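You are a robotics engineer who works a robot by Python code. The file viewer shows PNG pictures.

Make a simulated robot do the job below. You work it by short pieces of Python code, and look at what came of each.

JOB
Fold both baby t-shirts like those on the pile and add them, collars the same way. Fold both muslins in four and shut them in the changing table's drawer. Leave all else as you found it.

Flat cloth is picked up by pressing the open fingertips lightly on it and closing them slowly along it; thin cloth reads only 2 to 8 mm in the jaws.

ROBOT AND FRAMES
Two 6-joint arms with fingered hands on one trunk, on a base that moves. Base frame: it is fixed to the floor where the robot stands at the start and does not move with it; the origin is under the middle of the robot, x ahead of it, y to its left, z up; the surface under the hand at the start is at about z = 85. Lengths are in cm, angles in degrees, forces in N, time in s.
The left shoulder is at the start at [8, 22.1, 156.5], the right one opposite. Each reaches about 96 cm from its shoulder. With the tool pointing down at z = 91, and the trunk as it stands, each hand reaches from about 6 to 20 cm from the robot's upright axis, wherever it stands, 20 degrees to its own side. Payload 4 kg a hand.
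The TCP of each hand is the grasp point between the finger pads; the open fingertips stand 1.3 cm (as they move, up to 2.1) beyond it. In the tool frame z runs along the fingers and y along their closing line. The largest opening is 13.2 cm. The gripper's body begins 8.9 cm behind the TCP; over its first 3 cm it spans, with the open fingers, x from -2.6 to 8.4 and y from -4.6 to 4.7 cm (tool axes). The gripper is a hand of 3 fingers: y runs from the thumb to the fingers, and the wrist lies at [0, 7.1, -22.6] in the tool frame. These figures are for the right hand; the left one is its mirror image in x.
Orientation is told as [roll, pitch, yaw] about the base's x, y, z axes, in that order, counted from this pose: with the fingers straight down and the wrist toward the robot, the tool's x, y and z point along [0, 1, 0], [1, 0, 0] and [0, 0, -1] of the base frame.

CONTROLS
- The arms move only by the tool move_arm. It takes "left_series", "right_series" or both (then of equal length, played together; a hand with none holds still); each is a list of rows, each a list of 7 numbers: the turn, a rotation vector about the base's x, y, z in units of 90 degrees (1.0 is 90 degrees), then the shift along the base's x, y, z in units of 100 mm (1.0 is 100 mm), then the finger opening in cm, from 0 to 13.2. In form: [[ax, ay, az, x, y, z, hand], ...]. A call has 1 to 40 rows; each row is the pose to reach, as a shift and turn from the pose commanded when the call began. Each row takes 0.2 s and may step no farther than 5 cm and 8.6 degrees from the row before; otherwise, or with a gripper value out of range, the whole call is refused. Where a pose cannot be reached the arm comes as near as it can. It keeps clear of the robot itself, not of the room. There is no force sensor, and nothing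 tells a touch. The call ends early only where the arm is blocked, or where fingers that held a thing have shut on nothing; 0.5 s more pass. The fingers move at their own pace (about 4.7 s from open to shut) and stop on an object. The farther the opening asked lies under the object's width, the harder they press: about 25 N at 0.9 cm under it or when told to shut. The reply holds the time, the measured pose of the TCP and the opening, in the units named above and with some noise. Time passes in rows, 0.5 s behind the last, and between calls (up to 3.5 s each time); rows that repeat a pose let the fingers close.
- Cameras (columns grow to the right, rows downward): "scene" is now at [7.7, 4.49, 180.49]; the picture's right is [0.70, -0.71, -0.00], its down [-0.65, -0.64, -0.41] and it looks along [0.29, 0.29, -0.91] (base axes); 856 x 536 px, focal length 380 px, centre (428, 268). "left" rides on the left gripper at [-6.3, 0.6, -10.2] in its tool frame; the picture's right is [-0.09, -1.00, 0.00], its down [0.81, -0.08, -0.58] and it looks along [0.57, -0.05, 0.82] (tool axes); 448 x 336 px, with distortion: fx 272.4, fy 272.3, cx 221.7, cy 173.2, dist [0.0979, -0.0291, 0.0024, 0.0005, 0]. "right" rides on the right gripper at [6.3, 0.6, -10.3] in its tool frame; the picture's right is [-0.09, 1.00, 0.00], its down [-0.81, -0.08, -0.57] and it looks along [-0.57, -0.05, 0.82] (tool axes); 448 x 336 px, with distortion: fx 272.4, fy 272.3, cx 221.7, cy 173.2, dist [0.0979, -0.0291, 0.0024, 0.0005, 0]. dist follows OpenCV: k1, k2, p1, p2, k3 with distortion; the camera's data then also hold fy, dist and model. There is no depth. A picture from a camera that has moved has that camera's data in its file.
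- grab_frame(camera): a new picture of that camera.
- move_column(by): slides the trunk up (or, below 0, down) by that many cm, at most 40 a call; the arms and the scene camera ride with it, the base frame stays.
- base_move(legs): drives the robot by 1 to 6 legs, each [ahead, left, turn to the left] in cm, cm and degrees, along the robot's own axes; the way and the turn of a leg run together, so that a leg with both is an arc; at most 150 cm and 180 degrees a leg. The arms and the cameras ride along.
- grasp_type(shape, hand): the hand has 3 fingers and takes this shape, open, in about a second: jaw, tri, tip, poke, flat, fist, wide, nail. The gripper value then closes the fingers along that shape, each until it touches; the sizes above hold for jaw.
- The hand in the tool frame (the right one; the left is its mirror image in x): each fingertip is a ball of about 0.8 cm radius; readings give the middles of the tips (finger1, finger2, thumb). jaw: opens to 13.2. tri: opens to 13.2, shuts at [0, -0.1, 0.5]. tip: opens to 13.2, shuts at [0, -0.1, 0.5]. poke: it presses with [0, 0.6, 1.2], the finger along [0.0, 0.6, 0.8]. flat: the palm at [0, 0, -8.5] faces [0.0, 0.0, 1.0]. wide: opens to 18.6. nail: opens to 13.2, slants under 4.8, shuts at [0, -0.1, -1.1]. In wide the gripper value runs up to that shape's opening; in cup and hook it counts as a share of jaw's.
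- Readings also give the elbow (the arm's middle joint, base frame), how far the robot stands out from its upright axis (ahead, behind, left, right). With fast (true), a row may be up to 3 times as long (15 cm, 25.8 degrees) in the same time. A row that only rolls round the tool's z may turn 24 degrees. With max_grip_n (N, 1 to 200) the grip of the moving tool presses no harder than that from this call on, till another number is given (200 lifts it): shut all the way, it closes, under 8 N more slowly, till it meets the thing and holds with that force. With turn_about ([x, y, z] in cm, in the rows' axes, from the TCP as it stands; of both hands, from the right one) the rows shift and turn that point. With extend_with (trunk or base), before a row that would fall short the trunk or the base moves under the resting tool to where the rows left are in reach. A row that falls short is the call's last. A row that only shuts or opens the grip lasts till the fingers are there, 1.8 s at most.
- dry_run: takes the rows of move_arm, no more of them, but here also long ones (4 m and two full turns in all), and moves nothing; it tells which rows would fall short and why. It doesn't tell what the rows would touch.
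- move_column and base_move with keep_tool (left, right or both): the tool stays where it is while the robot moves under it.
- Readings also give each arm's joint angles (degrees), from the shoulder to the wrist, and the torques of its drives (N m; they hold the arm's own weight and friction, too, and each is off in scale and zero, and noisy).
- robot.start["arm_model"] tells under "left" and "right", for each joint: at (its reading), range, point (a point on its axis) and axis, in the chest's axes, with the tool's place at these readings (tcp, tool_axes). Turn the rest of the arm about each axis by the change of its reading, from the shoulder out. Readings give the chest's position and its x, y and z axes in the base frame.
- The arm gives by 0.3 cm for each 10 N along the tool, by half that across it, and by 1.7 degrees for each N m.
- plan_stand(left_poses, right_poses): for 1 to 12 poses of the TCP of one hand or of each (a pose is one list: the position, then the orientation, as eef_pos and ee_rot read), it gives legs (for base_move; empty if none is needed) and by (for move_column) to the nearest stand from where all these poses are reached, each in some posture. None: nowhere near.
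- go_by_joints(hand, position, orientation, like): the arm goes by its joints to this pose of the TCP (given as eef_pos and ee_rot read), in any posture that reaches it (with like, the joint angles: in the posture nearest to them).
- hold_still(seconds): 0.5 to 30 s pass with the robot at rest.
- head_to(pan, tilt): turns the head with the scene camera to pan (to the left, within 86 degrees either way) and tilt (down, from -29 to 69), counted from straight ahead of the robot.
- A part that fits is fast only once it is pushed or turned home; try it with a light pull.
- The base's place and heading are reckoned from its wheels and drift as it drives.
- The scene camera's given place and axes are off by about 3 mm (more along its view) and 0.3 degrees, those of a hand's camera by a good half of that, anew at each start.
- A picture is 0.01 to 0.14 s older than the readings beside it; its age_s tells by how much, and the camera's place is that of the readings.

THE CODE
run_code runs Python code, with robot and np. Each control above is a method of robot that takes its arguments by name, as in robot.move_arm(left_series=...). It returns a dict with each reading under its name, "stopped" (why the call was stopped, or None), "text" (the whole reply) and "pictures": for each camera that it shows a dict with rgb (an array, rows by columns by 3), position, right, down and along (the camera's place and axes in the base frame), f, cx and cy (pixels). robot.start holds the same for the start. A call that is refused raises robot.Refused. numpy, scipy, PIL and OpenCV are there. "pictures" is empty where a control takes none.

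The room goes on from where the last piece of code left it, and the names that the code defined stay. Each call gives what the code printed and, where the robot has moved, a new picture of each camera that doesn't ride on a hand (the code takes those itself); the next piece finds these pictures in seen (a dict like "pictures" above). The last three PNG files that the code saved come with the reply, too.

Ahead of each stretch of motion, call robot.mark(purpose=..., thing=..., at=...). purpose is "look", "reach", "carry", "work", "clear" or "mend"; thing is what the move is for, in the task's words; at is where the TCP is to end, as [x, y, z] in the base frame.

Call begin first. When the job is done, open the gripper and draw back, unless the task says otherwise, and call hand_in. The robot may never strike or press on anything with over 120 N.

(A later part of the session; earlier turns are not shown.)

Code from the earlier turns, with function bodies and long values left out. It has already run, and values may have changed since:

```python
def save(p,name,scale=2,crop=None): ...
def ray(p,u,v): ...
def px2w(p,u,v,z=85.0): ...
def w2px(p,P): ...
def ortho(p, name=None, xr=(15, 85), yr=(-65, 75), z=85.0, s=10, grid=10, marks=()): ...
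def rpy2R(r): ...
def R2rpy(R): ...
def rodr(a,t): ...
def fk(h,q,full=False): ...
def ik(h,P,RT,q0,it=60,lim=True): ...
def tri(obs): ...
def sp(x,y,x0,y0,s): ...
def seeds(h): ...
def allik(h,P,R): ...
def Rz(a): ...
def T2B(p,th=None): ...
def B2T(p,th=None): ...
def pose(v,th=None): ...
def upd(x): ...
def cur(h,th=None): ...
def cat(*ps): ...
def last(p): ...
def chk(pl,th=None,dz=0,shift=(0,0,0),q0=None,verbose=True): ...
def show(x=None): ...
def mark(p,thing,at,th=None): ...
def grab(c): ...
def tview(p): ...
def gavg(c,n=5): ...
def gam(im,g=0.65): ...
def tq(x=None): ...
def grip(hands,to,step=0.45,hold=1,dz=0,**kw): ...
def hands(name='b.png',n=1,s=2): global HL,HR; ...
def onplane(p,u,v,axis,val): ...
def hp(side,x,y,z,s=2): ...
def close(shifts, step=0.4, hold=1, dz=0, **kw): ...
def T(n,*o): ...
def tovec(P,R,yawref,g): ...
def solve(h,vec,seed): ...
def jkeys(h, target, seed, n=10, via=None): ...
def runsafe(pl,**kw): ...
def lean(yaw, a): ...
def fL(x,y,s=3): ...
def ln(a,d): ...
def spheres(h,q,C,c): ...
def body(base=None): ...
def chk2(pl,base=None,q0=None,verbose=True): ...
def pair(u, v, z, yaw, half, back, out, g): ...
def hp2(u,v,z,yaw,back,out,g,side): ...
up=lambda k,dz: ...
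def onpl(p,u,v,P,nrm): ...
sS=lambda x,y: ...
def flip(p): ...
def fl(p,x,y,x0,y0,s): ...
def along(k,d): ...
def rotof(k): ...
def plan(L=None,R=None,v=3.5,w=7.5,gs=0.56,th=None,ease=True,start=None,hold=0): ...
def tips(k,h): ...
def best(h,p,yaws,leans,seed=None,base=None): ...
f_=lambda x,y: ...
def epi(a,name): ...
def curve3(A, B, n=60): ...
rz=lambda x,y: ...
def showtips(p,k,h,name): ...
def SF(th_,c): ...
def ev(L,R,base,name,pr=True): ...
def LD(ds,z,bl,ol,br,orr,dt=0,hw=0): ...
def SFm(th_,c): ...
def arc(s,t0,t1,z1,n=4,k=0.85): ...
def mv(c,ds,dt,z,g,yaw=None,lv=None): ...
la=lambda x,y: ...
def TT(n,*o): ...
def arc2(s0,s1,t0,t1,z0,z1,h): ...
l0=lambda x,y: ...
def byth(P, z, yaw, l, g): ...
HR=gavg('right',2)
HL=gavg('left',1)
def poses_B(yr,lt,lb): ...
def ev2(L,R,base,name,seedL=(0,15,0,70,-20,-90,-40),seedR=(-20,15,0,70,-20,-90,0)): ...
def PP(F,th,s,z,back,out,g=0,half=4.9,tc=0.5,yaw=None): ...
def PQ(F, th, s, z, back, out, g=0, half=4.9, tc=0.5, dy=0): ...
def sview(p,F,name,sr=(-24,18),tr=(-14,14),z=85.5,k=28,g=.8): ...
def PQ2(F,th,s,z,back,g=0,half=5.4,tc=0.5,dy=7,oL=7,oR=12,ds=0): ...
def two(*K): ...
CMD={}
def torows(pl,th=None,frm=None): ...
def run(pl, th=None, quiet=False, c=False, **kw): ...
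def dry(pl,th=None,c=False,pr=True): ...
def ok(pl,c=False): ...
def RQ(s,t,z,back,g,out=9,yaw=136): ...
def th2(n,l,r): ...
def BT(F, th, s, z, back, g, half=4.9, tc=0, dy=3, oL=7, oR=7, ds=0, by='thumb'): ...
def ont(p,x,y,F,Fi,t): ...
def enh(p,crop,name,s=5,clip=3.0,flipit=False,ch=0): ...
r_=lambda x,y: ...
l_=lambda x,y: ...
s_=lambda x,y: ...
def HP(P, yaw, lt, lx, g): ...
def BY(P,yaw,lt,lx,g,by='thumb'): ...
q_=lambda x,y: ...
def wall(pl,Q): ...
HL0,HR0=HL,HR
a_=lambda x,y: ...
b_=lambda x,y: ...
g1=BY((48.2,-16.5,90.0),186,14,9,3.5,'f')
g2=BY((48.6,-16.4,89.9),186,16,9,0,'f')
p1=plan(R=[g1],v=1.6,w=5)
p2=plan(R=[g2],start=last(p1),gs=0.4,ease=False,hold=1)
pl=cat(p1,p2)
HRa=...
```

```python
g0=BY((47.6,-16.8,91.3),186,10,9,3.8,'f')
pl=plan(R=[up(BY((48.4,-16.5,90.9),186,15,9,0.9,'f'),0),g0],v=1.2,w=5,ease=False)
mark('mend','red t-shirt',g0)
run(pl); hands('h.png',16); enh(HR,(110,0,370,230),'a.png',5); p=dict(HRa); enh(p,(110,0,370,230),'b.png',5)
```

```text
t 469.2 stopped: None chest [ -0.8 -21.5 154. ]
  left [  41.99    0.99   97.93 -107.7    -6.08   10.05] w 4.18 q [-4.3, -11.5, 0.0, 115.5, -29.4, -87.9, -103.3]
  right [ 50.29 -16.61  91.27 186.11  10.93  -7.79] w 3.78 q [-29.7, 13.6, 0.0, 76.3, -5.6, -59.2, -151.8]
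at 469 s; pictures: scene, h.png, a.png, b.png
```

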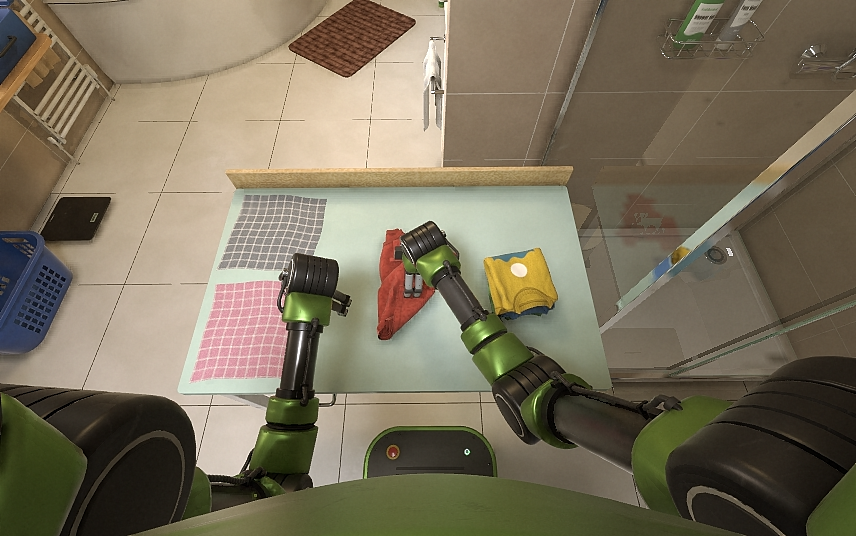

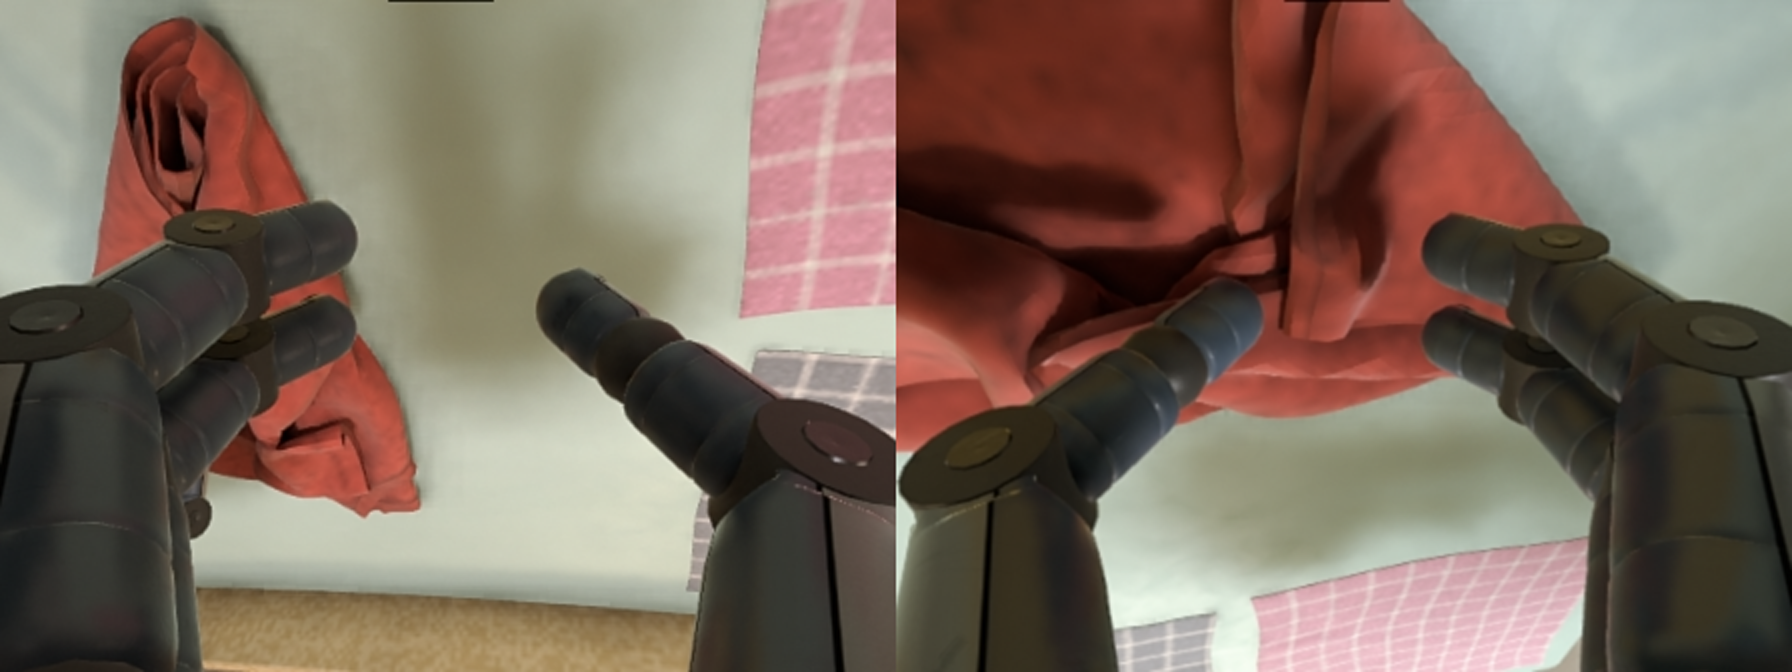

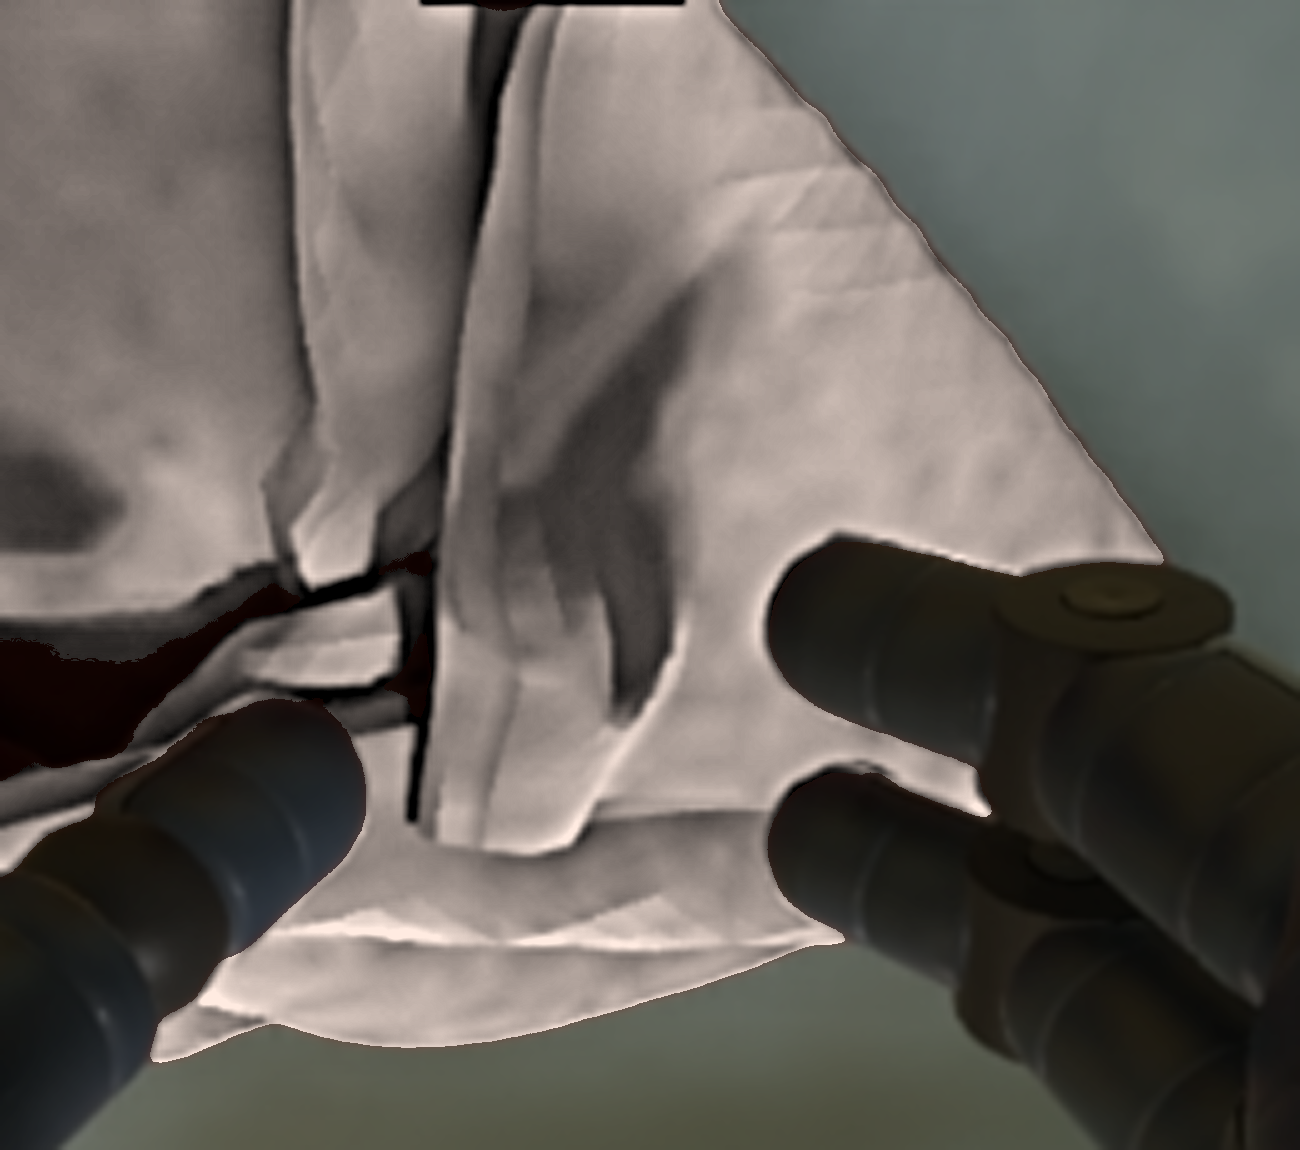

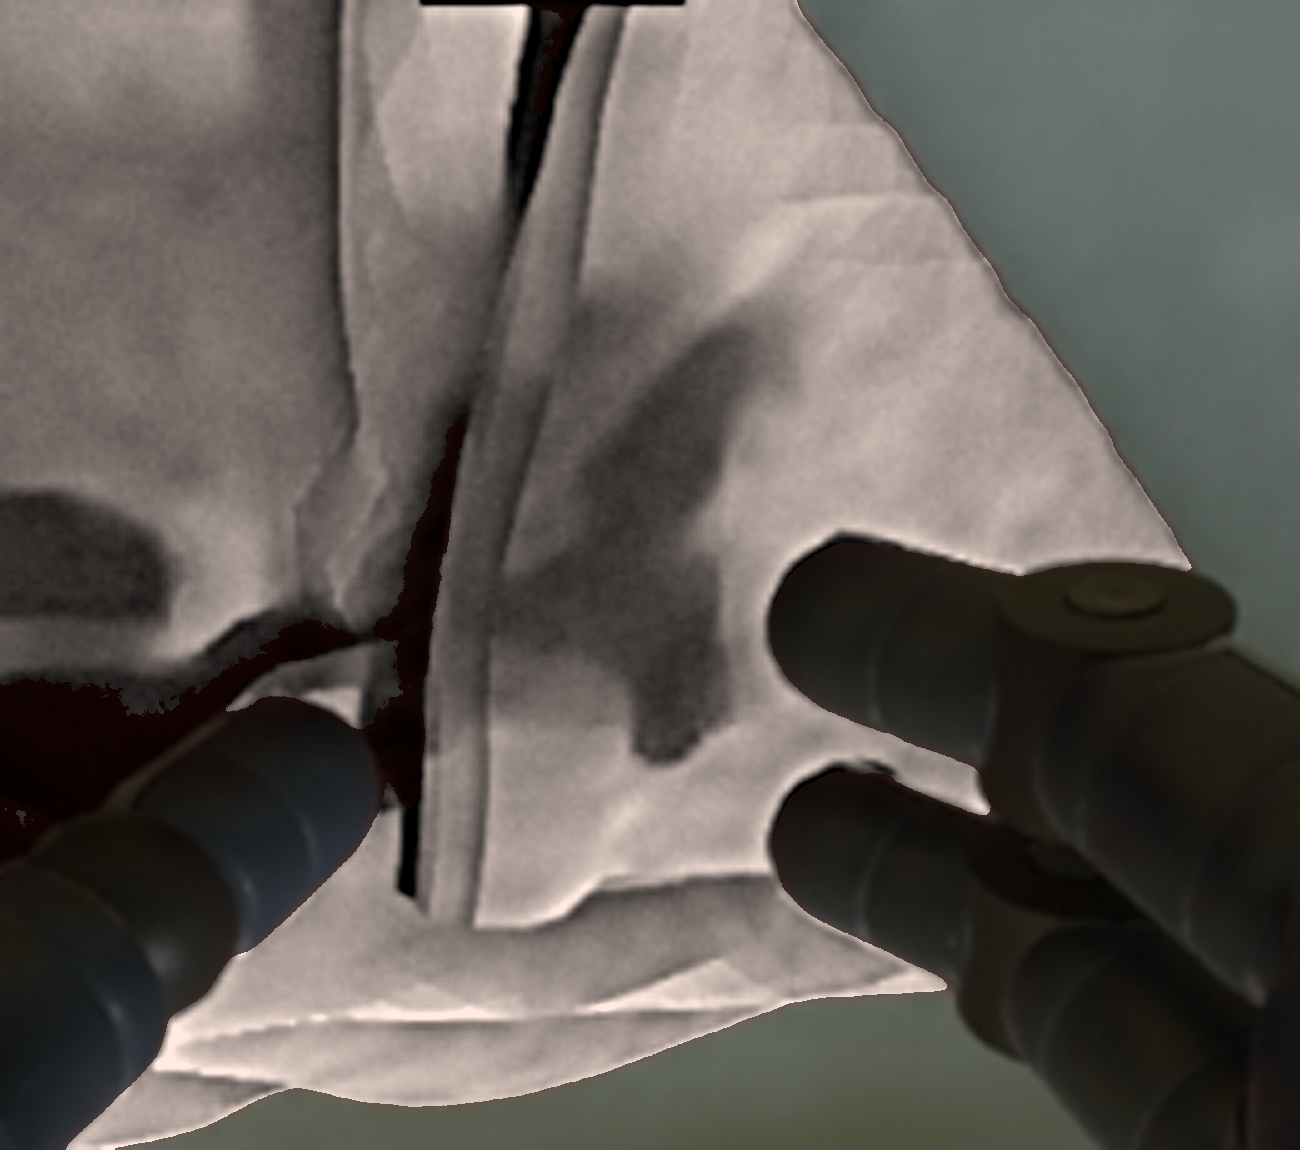

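```python
c_=lambda x,y:(HR,*sp(x,y,110,0,5)); d_=lambda x,y:(HRa,*sp(x,y,110,0,5))
for n,(a,z) in dict(corner=((438,843),89.6),lip1=((445,620),89.1),lip2=((455,450),88.7),lip3=((480,250),88.4),bitR=((390,590),88),bitL=((395,675),88.2),pleatend=((320,585),87),pleat=((380,400),87.3),lflap=((410,725),88.7),hem=((770,808),89.3)).items(): print(n,px2w(*c_(*a),z).round(1))
T('crease',c_(870,168),d_(935,200)); T('hemnotch',c_(597,803),d_(600,880))
print(HR['position'],HRa['position'])
```

```text
corner [ 51.3 -14.6  89.6]
lip1 [ 51.  -17.1  89.1]
lip2 [ 50.9 -18.6  88.7]
lip3 [ 50.6 -20.2  88.4]
bitR [ 51.5 -16.8  88. ]
bitL [ 51.5 -15.8  88.2]
pleatend [ 52.2 -16.3  87. ]
pleat [ 51.4 -18.4  87.3]
lflap [ 51.4 -15.5  88.7]
hem [ 47.5 -14.4  89.3]
crease [ 46.2 -19.8  86. ] [array([-0.9,  3.5]), array([ 1. , -3.8])]
hemnotch [ 48.9 -11.7  86.1] [array([-3.5,  3.5]), array([ 3.5, -3.8])]
[ 52.26483035 -24.29219851 100.37      ] [ 53.45547607 -23.85303708  98.84      ]
at 469 s; pictures: none, as the robot has not moved
```

```python
g1=BY((47.7,-17.5,88.75),186,7,9,3.6,'f'); g2=BY((48.0,-17.4,88.75),186,13,9,1.8,'f'); g3=BY((48.2,-17.4,88.75),186,16,9,0,'f'); print(tips(g1,'right'),tips(g2,'right'),tips(g3,'right'))
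p1=plan(R=[g1],v=1.4,w=5); p2=plan(R=[g2,g3],start=last(p1),gs=0.4,ease=False,hold=1)
mark('mend','red t-shirt',g3)
run(p1); HRa=gavg('right',4); save(gam(HRa['rgb'],.7),'a.png',3)
```

```text
[[ 47.8 -18.7  88.6]
 [ 47.6 -16.3  88.9]
 [ 52.8 -16.9  88.2]] [[ 48.1 -18.6  88.6]
 [ 47.9 -16.2  88.9]
 [ 51.3 -17.   88.1]] [[ 48.3 -18.6  88.6]
 [ 48.1 -16.2  88.9]
 [ 49.8 -17.2  88.4]]
t 470.1 stopped: None chest [ -0.8 -21.5 154. ]
  left [  41.99    0.99   97.93 -107.7    -6.08   10.05] w 4.18 q [-4.3, -11.5, 0.0, 115.5, -29.4, -87.9, -103.3]
  right [ 50.32 -17.25  88.91 185.95   7.83  -8.29] w 3.67 q [-29.6, 11.7, 0.0, 74.5, -7.4, -52.6, -150.5]
at 470 s; pictures: scene, a.png
```

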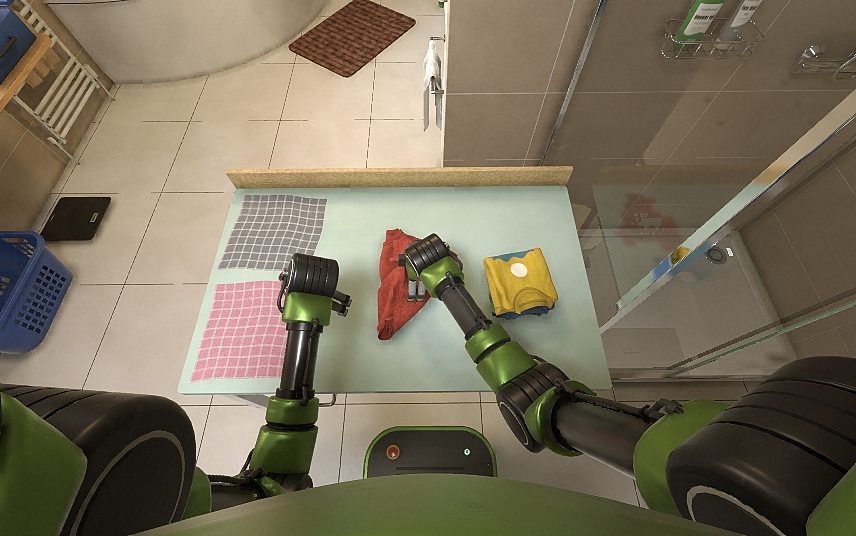

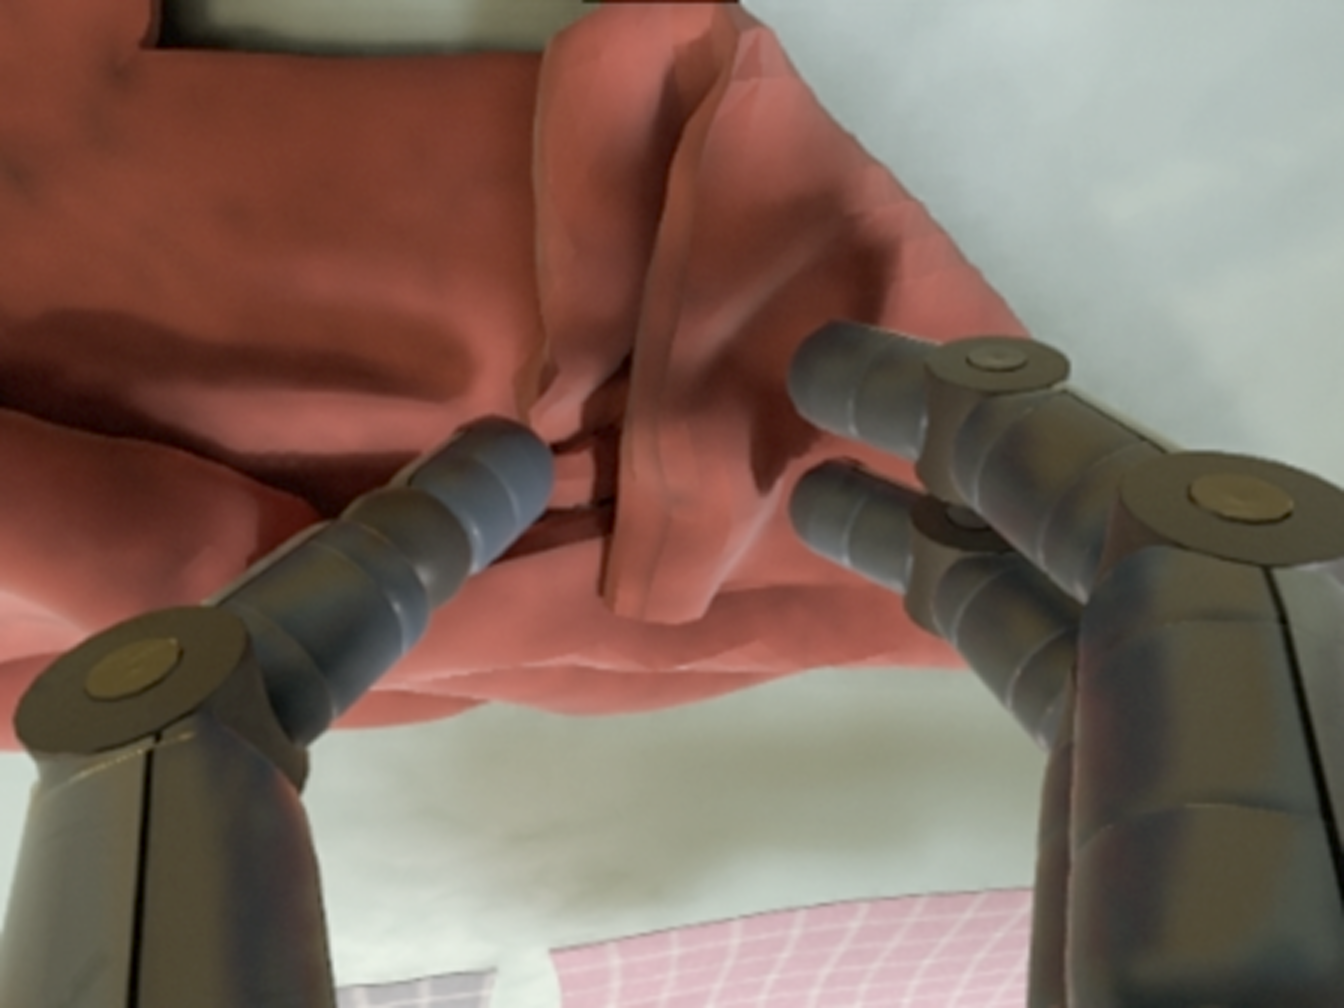

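```python
e_=lambda x,y:(HRa,*sp(x,y,0,0,3))
T('corner',c_(438,843),e_(616,614)); T('pleatend',c_(305,585),e_(535,425))
run(p2,c=True,max_grip_n=18); hands('h.png',4)
```

```text
corner [ 51.1 -13.5  88.4] [array([0.4, 0. ]), array([-0.3, -0. ])]
pleatend [ 52.4 -13.9  83.1] [array([-0.5, -0.2]), array([0.6, 0.1])]
t 472.8 stopped: None chest [ -0.8 -21.5 154. ]
  left [  41.99    0.99   97.93 -107.7    -6.08   10.05] w 4.18 q [-4.3, -11.5, 0.0, 115.5, -29.4, -87.9, -103.3]
  right [ 49.1  -17.33  89.02 186.08  16.85  -7.41] w 0.0 q [-28.4, 15.4, 0.0, 70.2, -2.0, -60.1, -154.0]
at 473 s; pictures: scene, h.png
```

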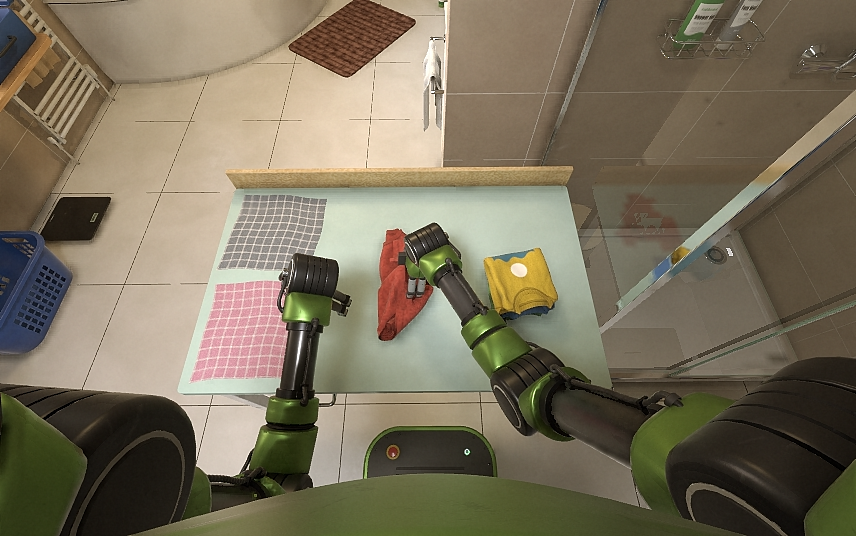

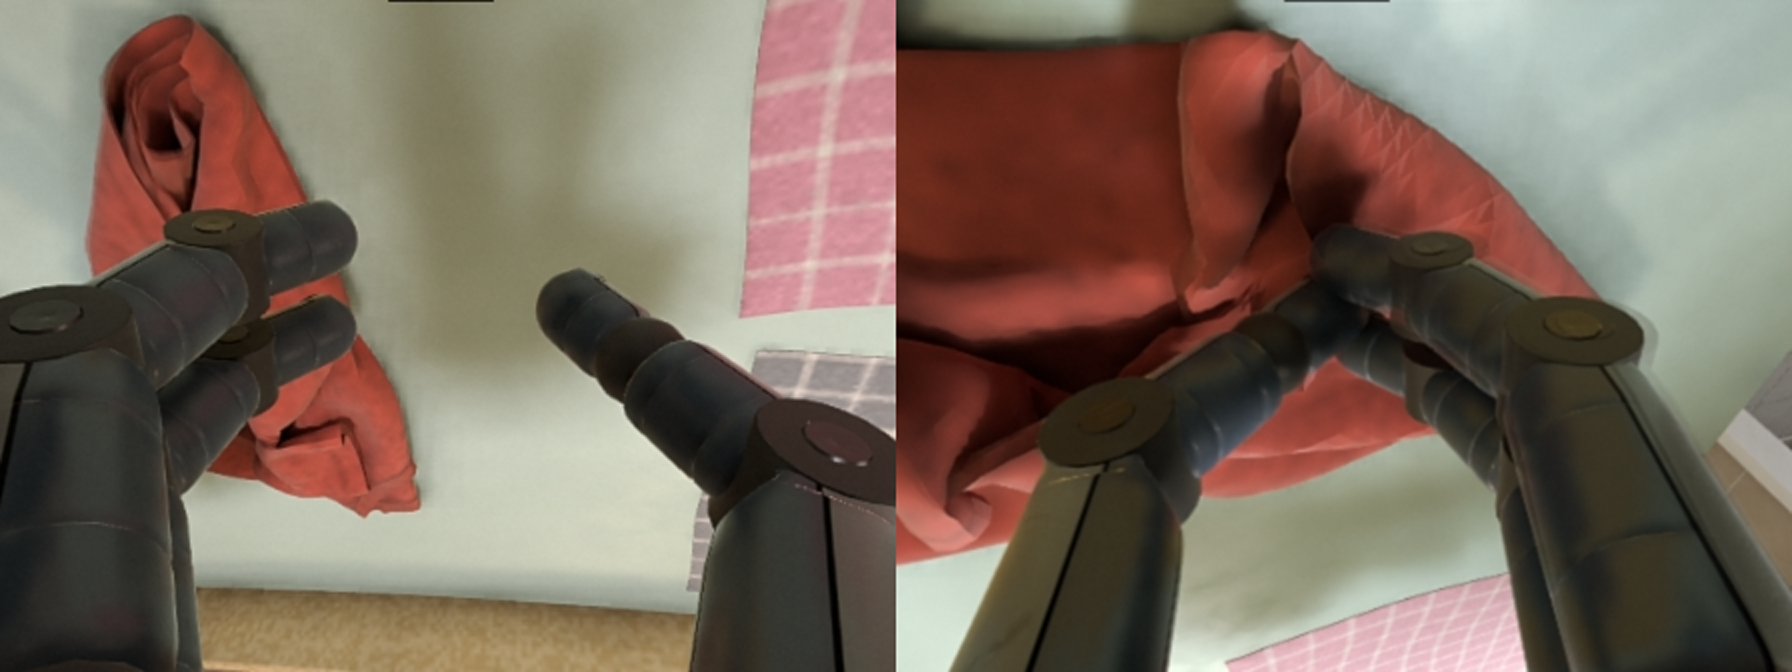

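```python
g0=BY((45.5,-17.5,92.5),186,0,9,4.2,'f')
pl=plan(R=[BY((48.0,-17.4,90.6),186,13,9,0.9,'f'),g0],v=1.5,w=5,ease=False)
mark('mend','red t-shirt',g0)
run(pl); hands('h.png',16); enh(HR,(90,0,390,230),'a.png',4); S=gavg('scene',8);  p=dict(HL); p['rgb']=np.ascontiguousarray(HL['rgb'][::-1,::-1]); enh(p,(280,130,448,336),'b.png',5)
```

```text
t 475.7 stopped: None chest [ -0.8 -21.5 154. ]
  left [  42.01    0.98   97.93 -107.7    -6.08   10.05] w 4.18 q [-4.3, -11.5, 0.0, 115.4, -29.4, -87.9, -103.3]
  right [ 48.42 -17.26  93.01 185.69   0.98  -8.85] w 4.18 q [-32.6, 4.6, 0.0, 89.2, -13.0, -54.9, -146.1]
at 476 s; pictures: scene, h.png, a.png, b.png
```

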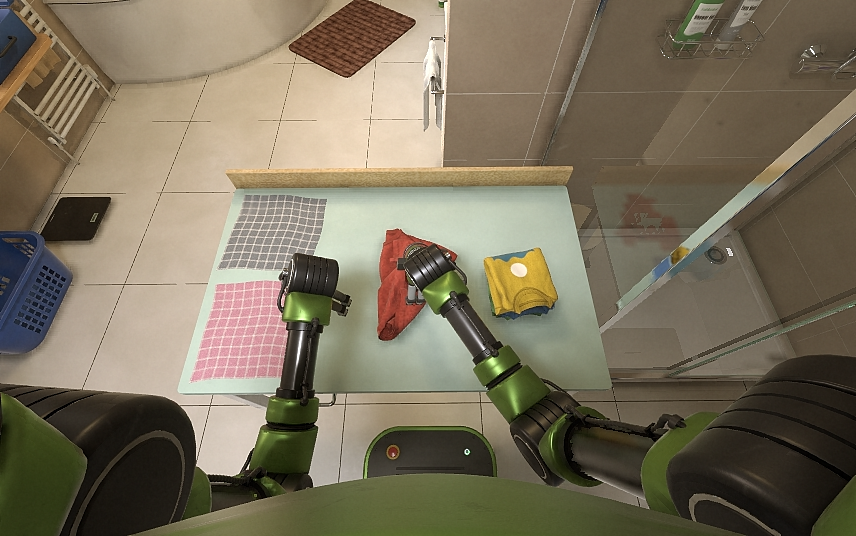

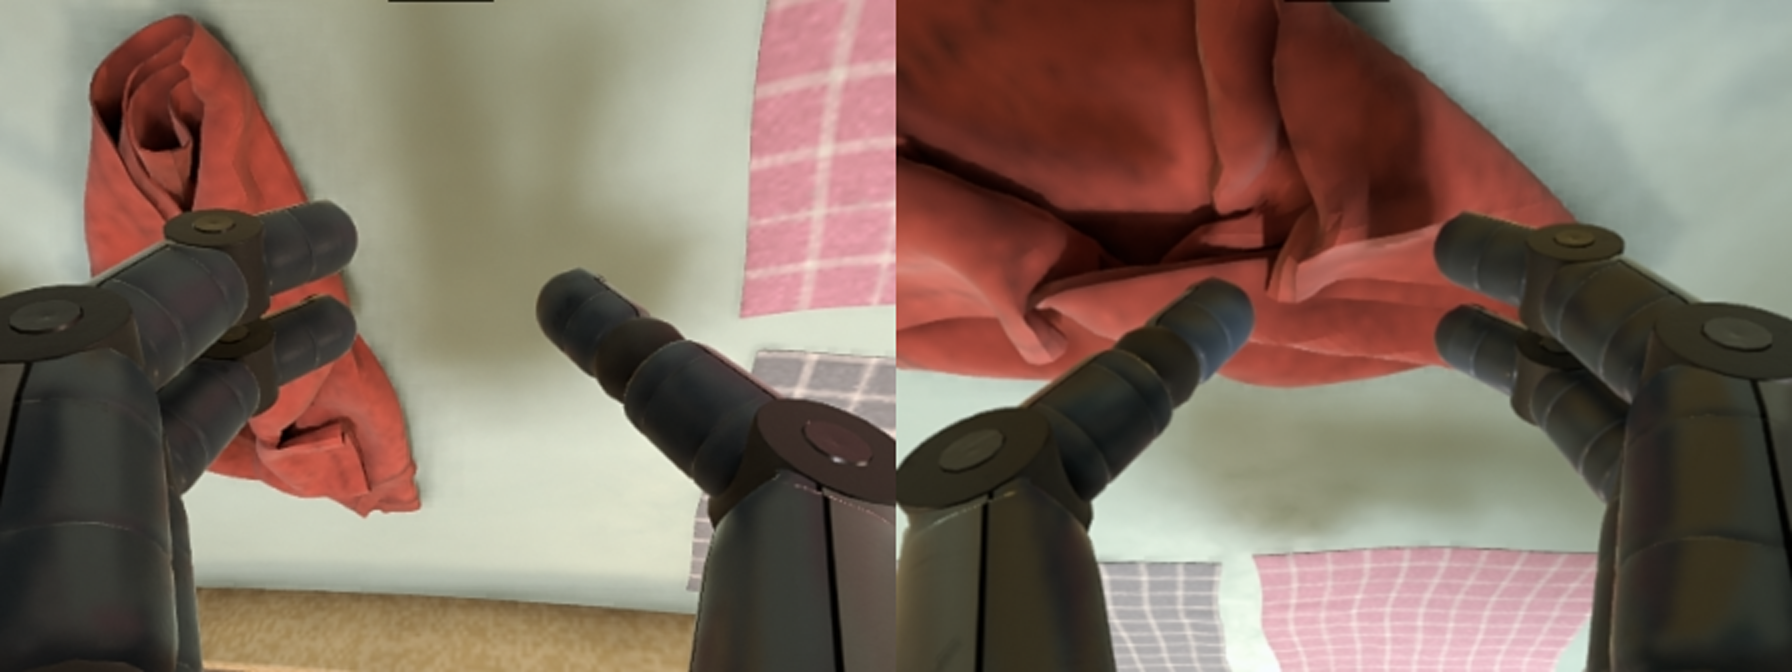

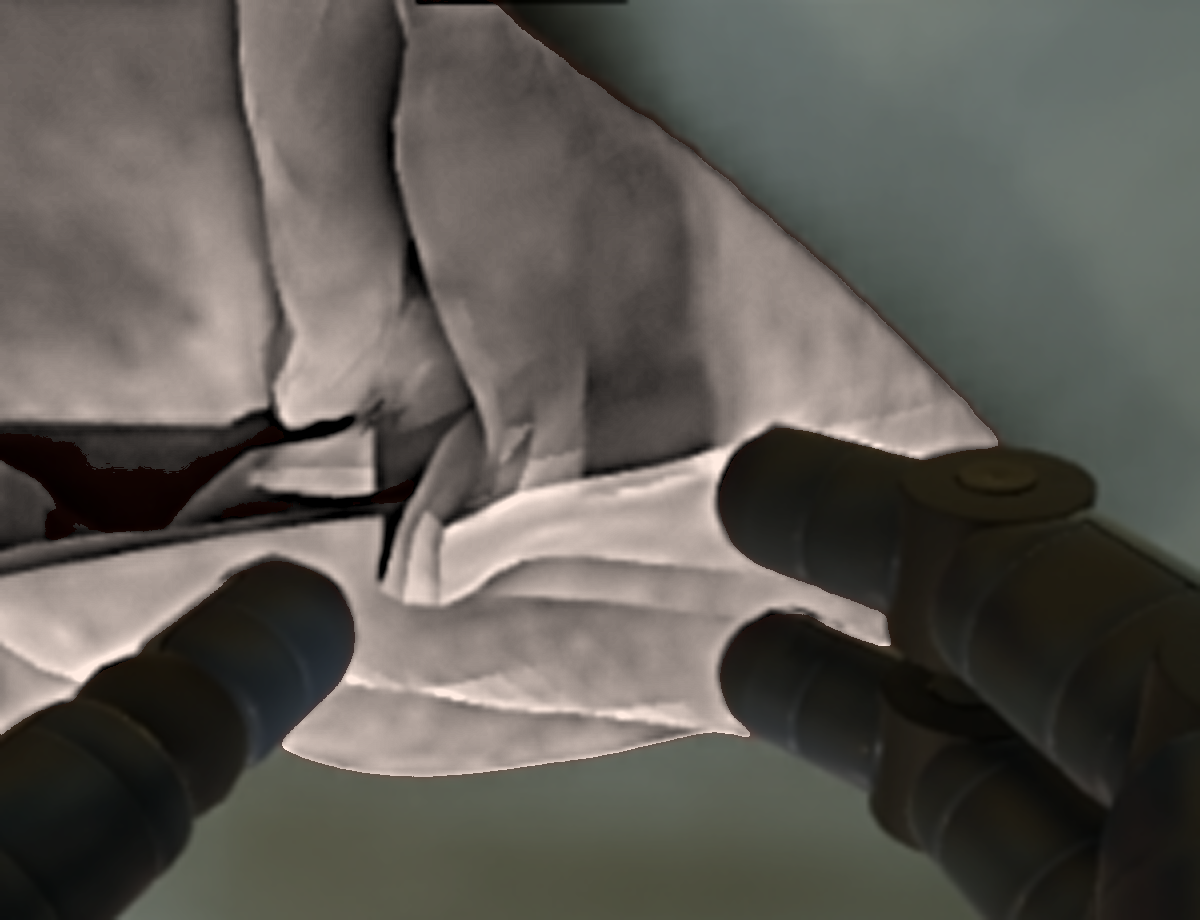

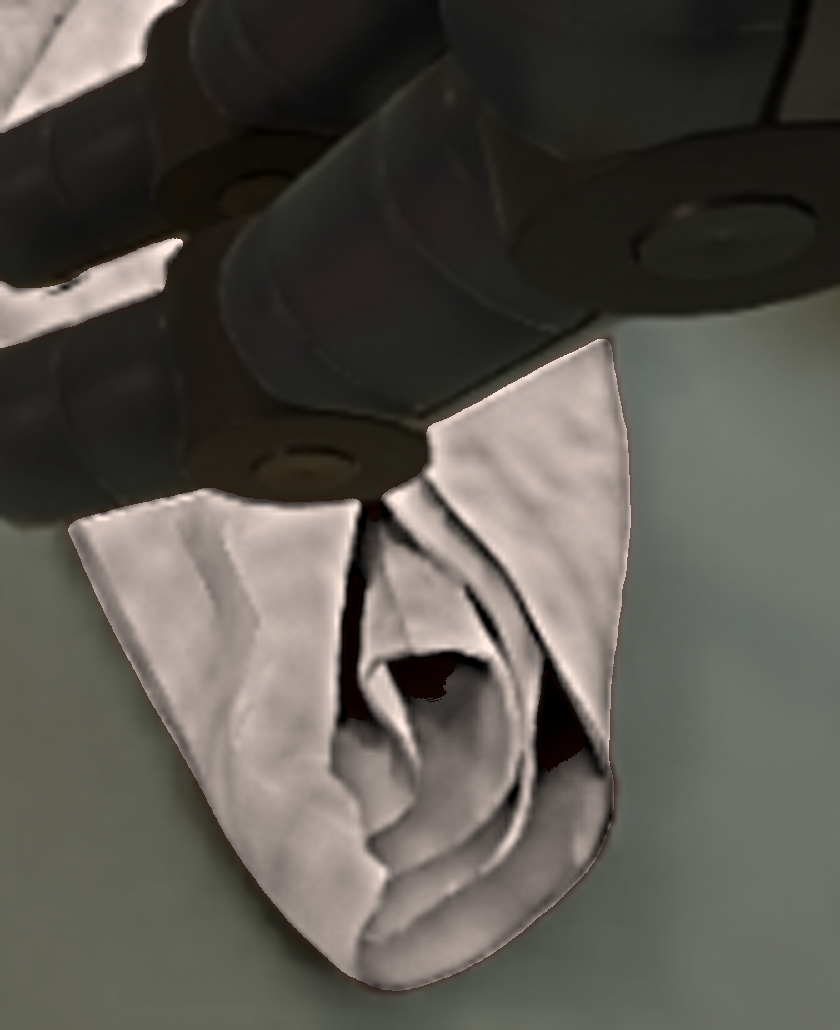

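```python
c_=lambda x,y:(HR,*sp(x,y,90,0,4)); HRb=HR
for n,(a,zs) in dict(corner=((400,600),(88.4,89.3)),s1=((425,470),(87,88)),s2=((470,400),(86,87)),s3=((410,250),(86,87.5)),pleatend=((290,420),(86,87)),pl2=((400,330),(85.5,86.5)),fold=((800,235),(85.5,86.5)),fold2=((990,430),(85.5,86.5)),hem=((700,570),(88,89))).items(): print(n,[px2w(*c_(*a),z).round(1) for z in zs])
HRk=HRa
T('bit corner',c_(373,430),e_(592,448)); T('pleatend',c_(283,420),e_(535,425)); T('lflap tip',c_(-100,0) if False else (HR,*sp(1042-896,303,0,0,2)),a_(826,350))
T('lflap at corner',c_(382,516),a_(755,595))
```

```text
corner [array([ 50.4, -14. ,  88.4]), array([ 50.3, -14.7,  89.3])]
s1 [array([ 50. , -15.5,  87. ]), array([ 49.9, -16.2,  88. ])]
s2 [array([ 49.3, -16.2,  86. ]), array([ 49.2, -16.8,  87. ])]
s3 [array([ 50.1, -18.6,  86. ]), array([ 49.9, -19.2,  87.5])]
pleatend [array([ 52.2, -15.8,  86. ]), array([ 52. , -16.4,  87. ])]
pl2 [array([ 50.4, -17.1,  85.5]), array([ 50.3, -17.6,  86.5])]
fold [array([ 44.3, -18.6,  85.5]), array([ 44.5, -19. ,  86.5])]
fold2 [array([ 40.4, -15.3,  85.5]), array([ 40.9, -15.9,  86.5])]
hem [array([ 45.6, -14.3,  88. ]), array([ 45.8, -15. ,  89. ])]
bit corner [ 51.2 -15.   85.1] [array([-1.7,  1.9]), array([ 1.9, -2.3])]
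pleatend [ 52.4 -15.7  85.5] [array([ 0.9, -1.4]), array([-1. ,  1.7])]
lflap tip [ 57.  -14.9  89.8] [array([-1.8,  2. ]), array([-0.5, -1.4])]
lflap at corner [ 50.4 -17.   91.2] [array([-3. ,  9.7]), array([-4.5, -4.7])]
at 476 s; pictures: none, as the robot has not moved
```

```python
g1=BY((45.7,-17.2,86.4),188,-3,9,3.3,'f'); g2=BY((46.0,-17.1,86.4),188,-2,9,0,'f'); print(tips(g1,'right'),tips(g2,'right'))
p1=plan(R=[up(g1,2.5),g1],v=1.5,w=5); p2=plan(R=[g2],start=last(p1),gs=0.4,ease=False,hold=1)
mark('mend','red t-shirt',g2)
run(p1); tq(); print(g1); HRa=gavg('right',4); save(gam(HRa['rgb'],.7),'a.png',3)
```

```text
[[ 45.9 -18.4  86.2]
 [ 45.5 -16.   86.6]
 [ 50.5 -16.6  86.8]] [[ 46.2 -18.3  86.2]
 [ 45.8 -15.9  86.6]
 [ 47.6 -16.9  86.6]]
t 477.2 stopped: None chest [ -0.9 -21.5 154. ]
  left [  41.99    0.98   97.94 -107.8    -6.06   10.07] w 4.18 q [-4.3, -11.5, 0.0, 115.5, -29.4, -87.9, -103.3]
  right [ 48.1  -16.96  87.07 188.14  -1.81  -9.34] w 3.24 q [-33.5, 4.1, 0.0, 79.1, -16.3, -41.4, -143.2]
    left tq [0.75, 4.5, 0.34, 9.64, -0.4, 0.29, 0.11] tips [[-1.19, 2.85, 0.58], [1.14, 2.85, 0.56], [-0.01, -2.89, 0.29]]
    right tq [0.55, 9.41, -0.13, 7.39, -0.07, 0.52, -0.09] tips [[1.27, 2.44, 0.49], [-1.19, 2.38, 0.48], [0.04, -2.45, 0.42]]
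[np.float64(48.10931152788075), np.float64(-16.95049413256635), np.float64(87.02085810273938), 188, np.float64(-1.7182462975841217), np.float64(-9.32993192155433), 3.3]
at 477 s; pictures: scene, a.png
```

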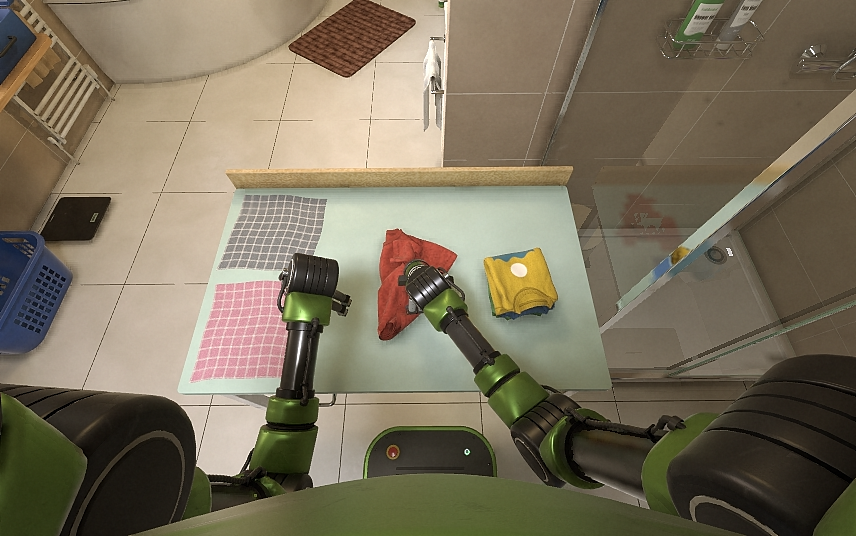

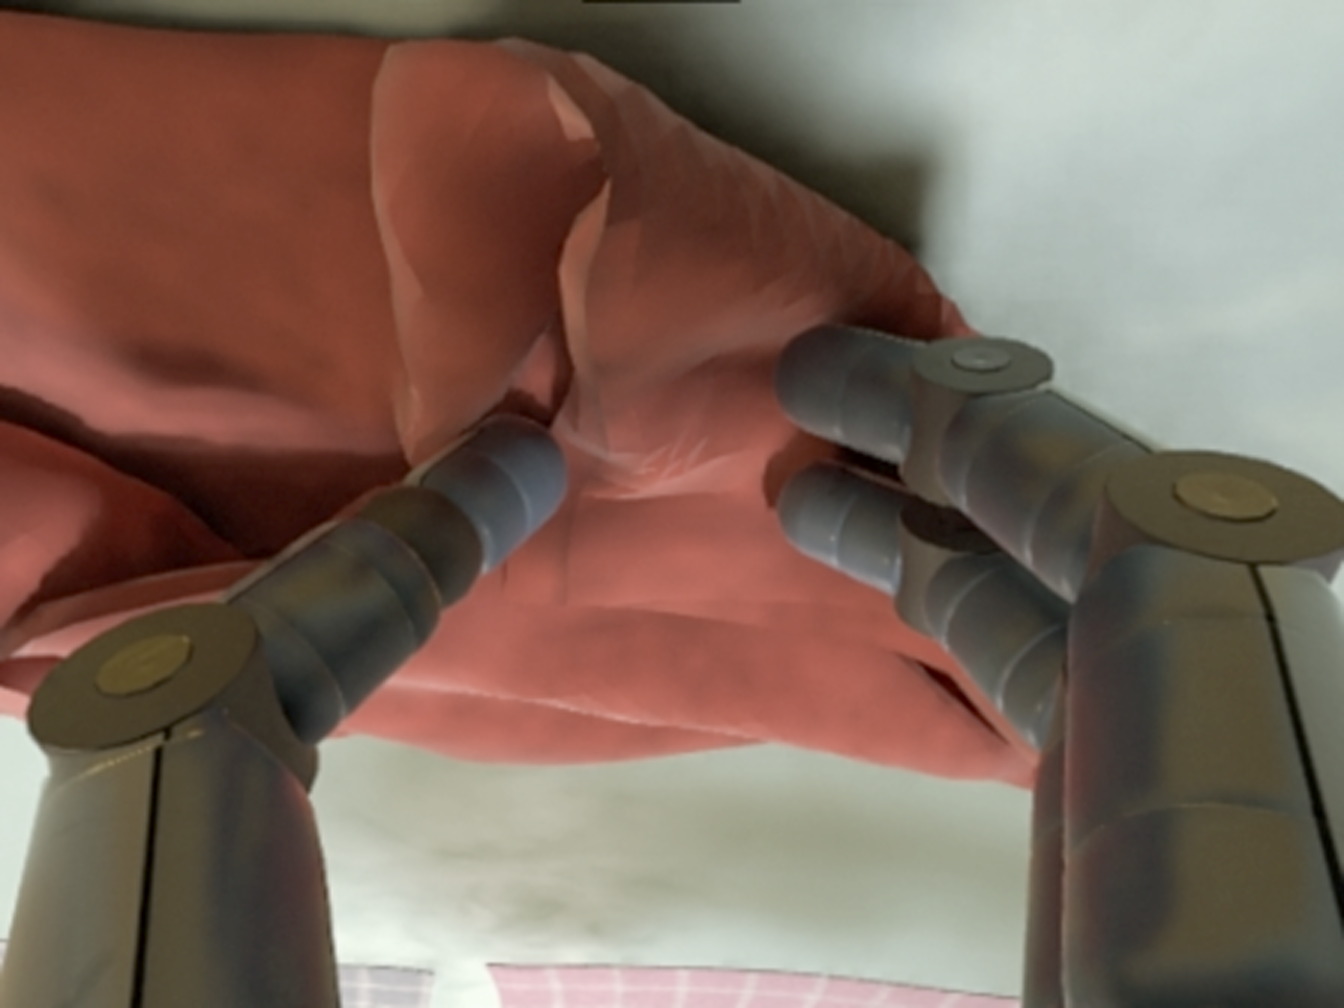

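```python
g1=BY((45.7,-17.2,86.12),188,-3,9,3.2,'f'); g2=BY((46.1,-17.1,86.15),188,-1,9,0,'f')
p2=plan(R=[g1,g2],start=CMD,gs=0.38,v=.4,ease=False,hold=1)
run(p2,c=True,max_grip_n=18); tq(); hands('h.png',4)
```

```text
t 479.7 stopped: None chest [ -0.9 -21.5 154. ]
  left [  41.99    0.98   97.94 -107.7    -6.08   10.05] w 4.18 q [-4.3, -11.5, 0.0, 115.4, -29.4, -87.9, -103.3]
  right [ 46.87 -17.03  86.71 187.91  -0.14  -9.21] w 0.76 q [-33.9, 3.3, 0.0, 79.7, -15.5, -42.8, -143.2]
    left tq [0.6, 4.61, 0.48, 9.99, -0.44, 0.21, 0.08] tips [[-1.19, 2.85, 0.58], [1.14, 2.85, 0.56], [-0.01, -2.89, 0.29]]
    right tq [-0.21, 7.78, 0.14, 7.77, 0.05, 0.33, 0.01] tips [[1.23, 0.73, 0.35], [-1.17, 0.8, 0.27], [0.04, -0.49, 0.12]]
at 480 s; pictures: scene, h.png
```

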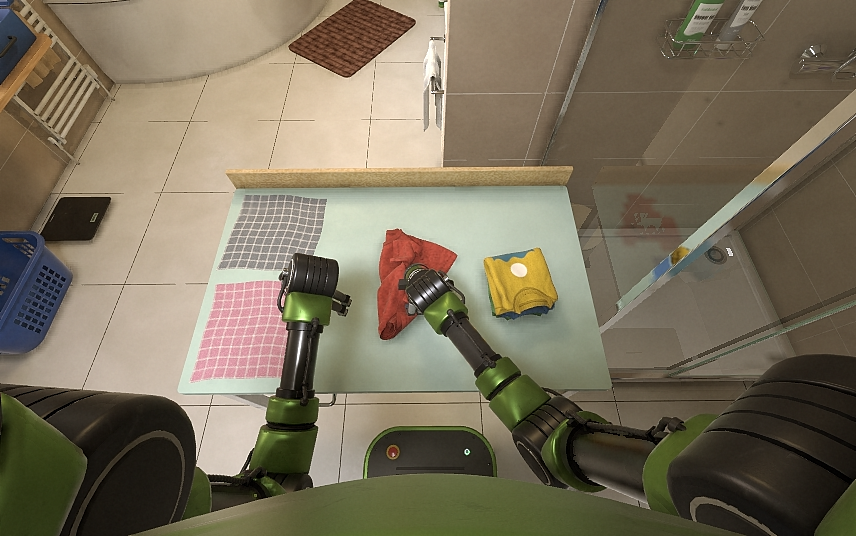

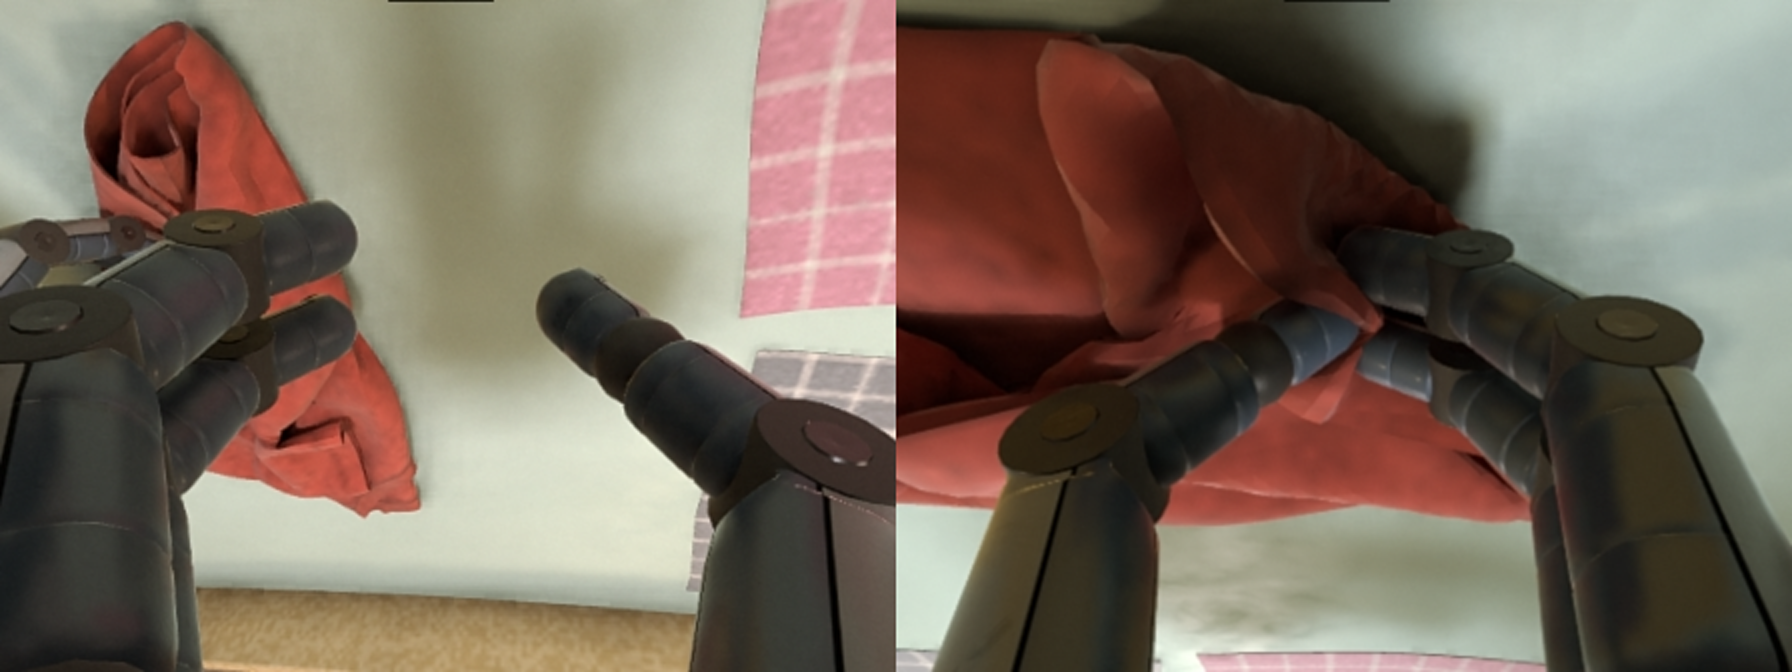

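```python
pl=plan(L=[[42,0.5,98,-107.7,-6,10,4.2],[41,-1,97,-110,-6,9,4.2],[40,-3,96,-112,-5,8,4.2]],R=[[46.3,-18,90.5,188,-3,-9,0],[42,-22,93,186,-6,-10,0],[38,-25,91,184,-8,-12,0]],start=dict(left=cur('left'),right=CMD['right']),v=2.2); chk2(pl)
CMD['left']=cur('left')
if ok(pl,True):
    mark('work','red t-shirt',pl['right'][-1])
    run(pl,c=True); hands('h.png',12); S=gavg('scene',8); ortho(S,'o.png',xr=(28,78),yr=(-40,10),z=86,s=18,grid=5)
    p=dict(HL); p['rgb']=np.ascontiguousarray(HL['rgb'][::-1,::-1]); enh(p,(230,130,448,336),'b.png',5)
```

```text
left 9 rows; bad [] err 0.0 min [ -13.  -13.  113.  -33.  -88. -104.] max [ -4. -11. 115. -29. -87. -98.] step 2.0
right 9 rows; bad [] err 0.0 min [ -34.  -19.   81.  -22.  -48. -144.] max [ -33.    3.  106.  -16.  -41. -136.] step 6.0
  gap (np.float64(7.7), 2, 'wrist', 'wrist') rightmost (np.float64(-57.1), 8, 'elbow') lowest (np.float64(95.3), 0, 'palm')
every row is in reach
t 482.8 stopped: None chest [ -0.9 -21.5 154. ]
  left [  40.04   -3.02   96.06 -112.04   -5.08    7.9 ] w 4.21 q [-13.8, -13.7, 0.0, 114.0, -33.2, -87.8, -97.8]
  right [ 37.97 -24.93  90.94 184.2   -8.1  -12.03] w 0.72 q [-33.3, -19.7, 0.0, 106.5, -22.0, -40.3, -136.0]
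at 483 s; pictures: scene, h.png, o.png, b.png
```

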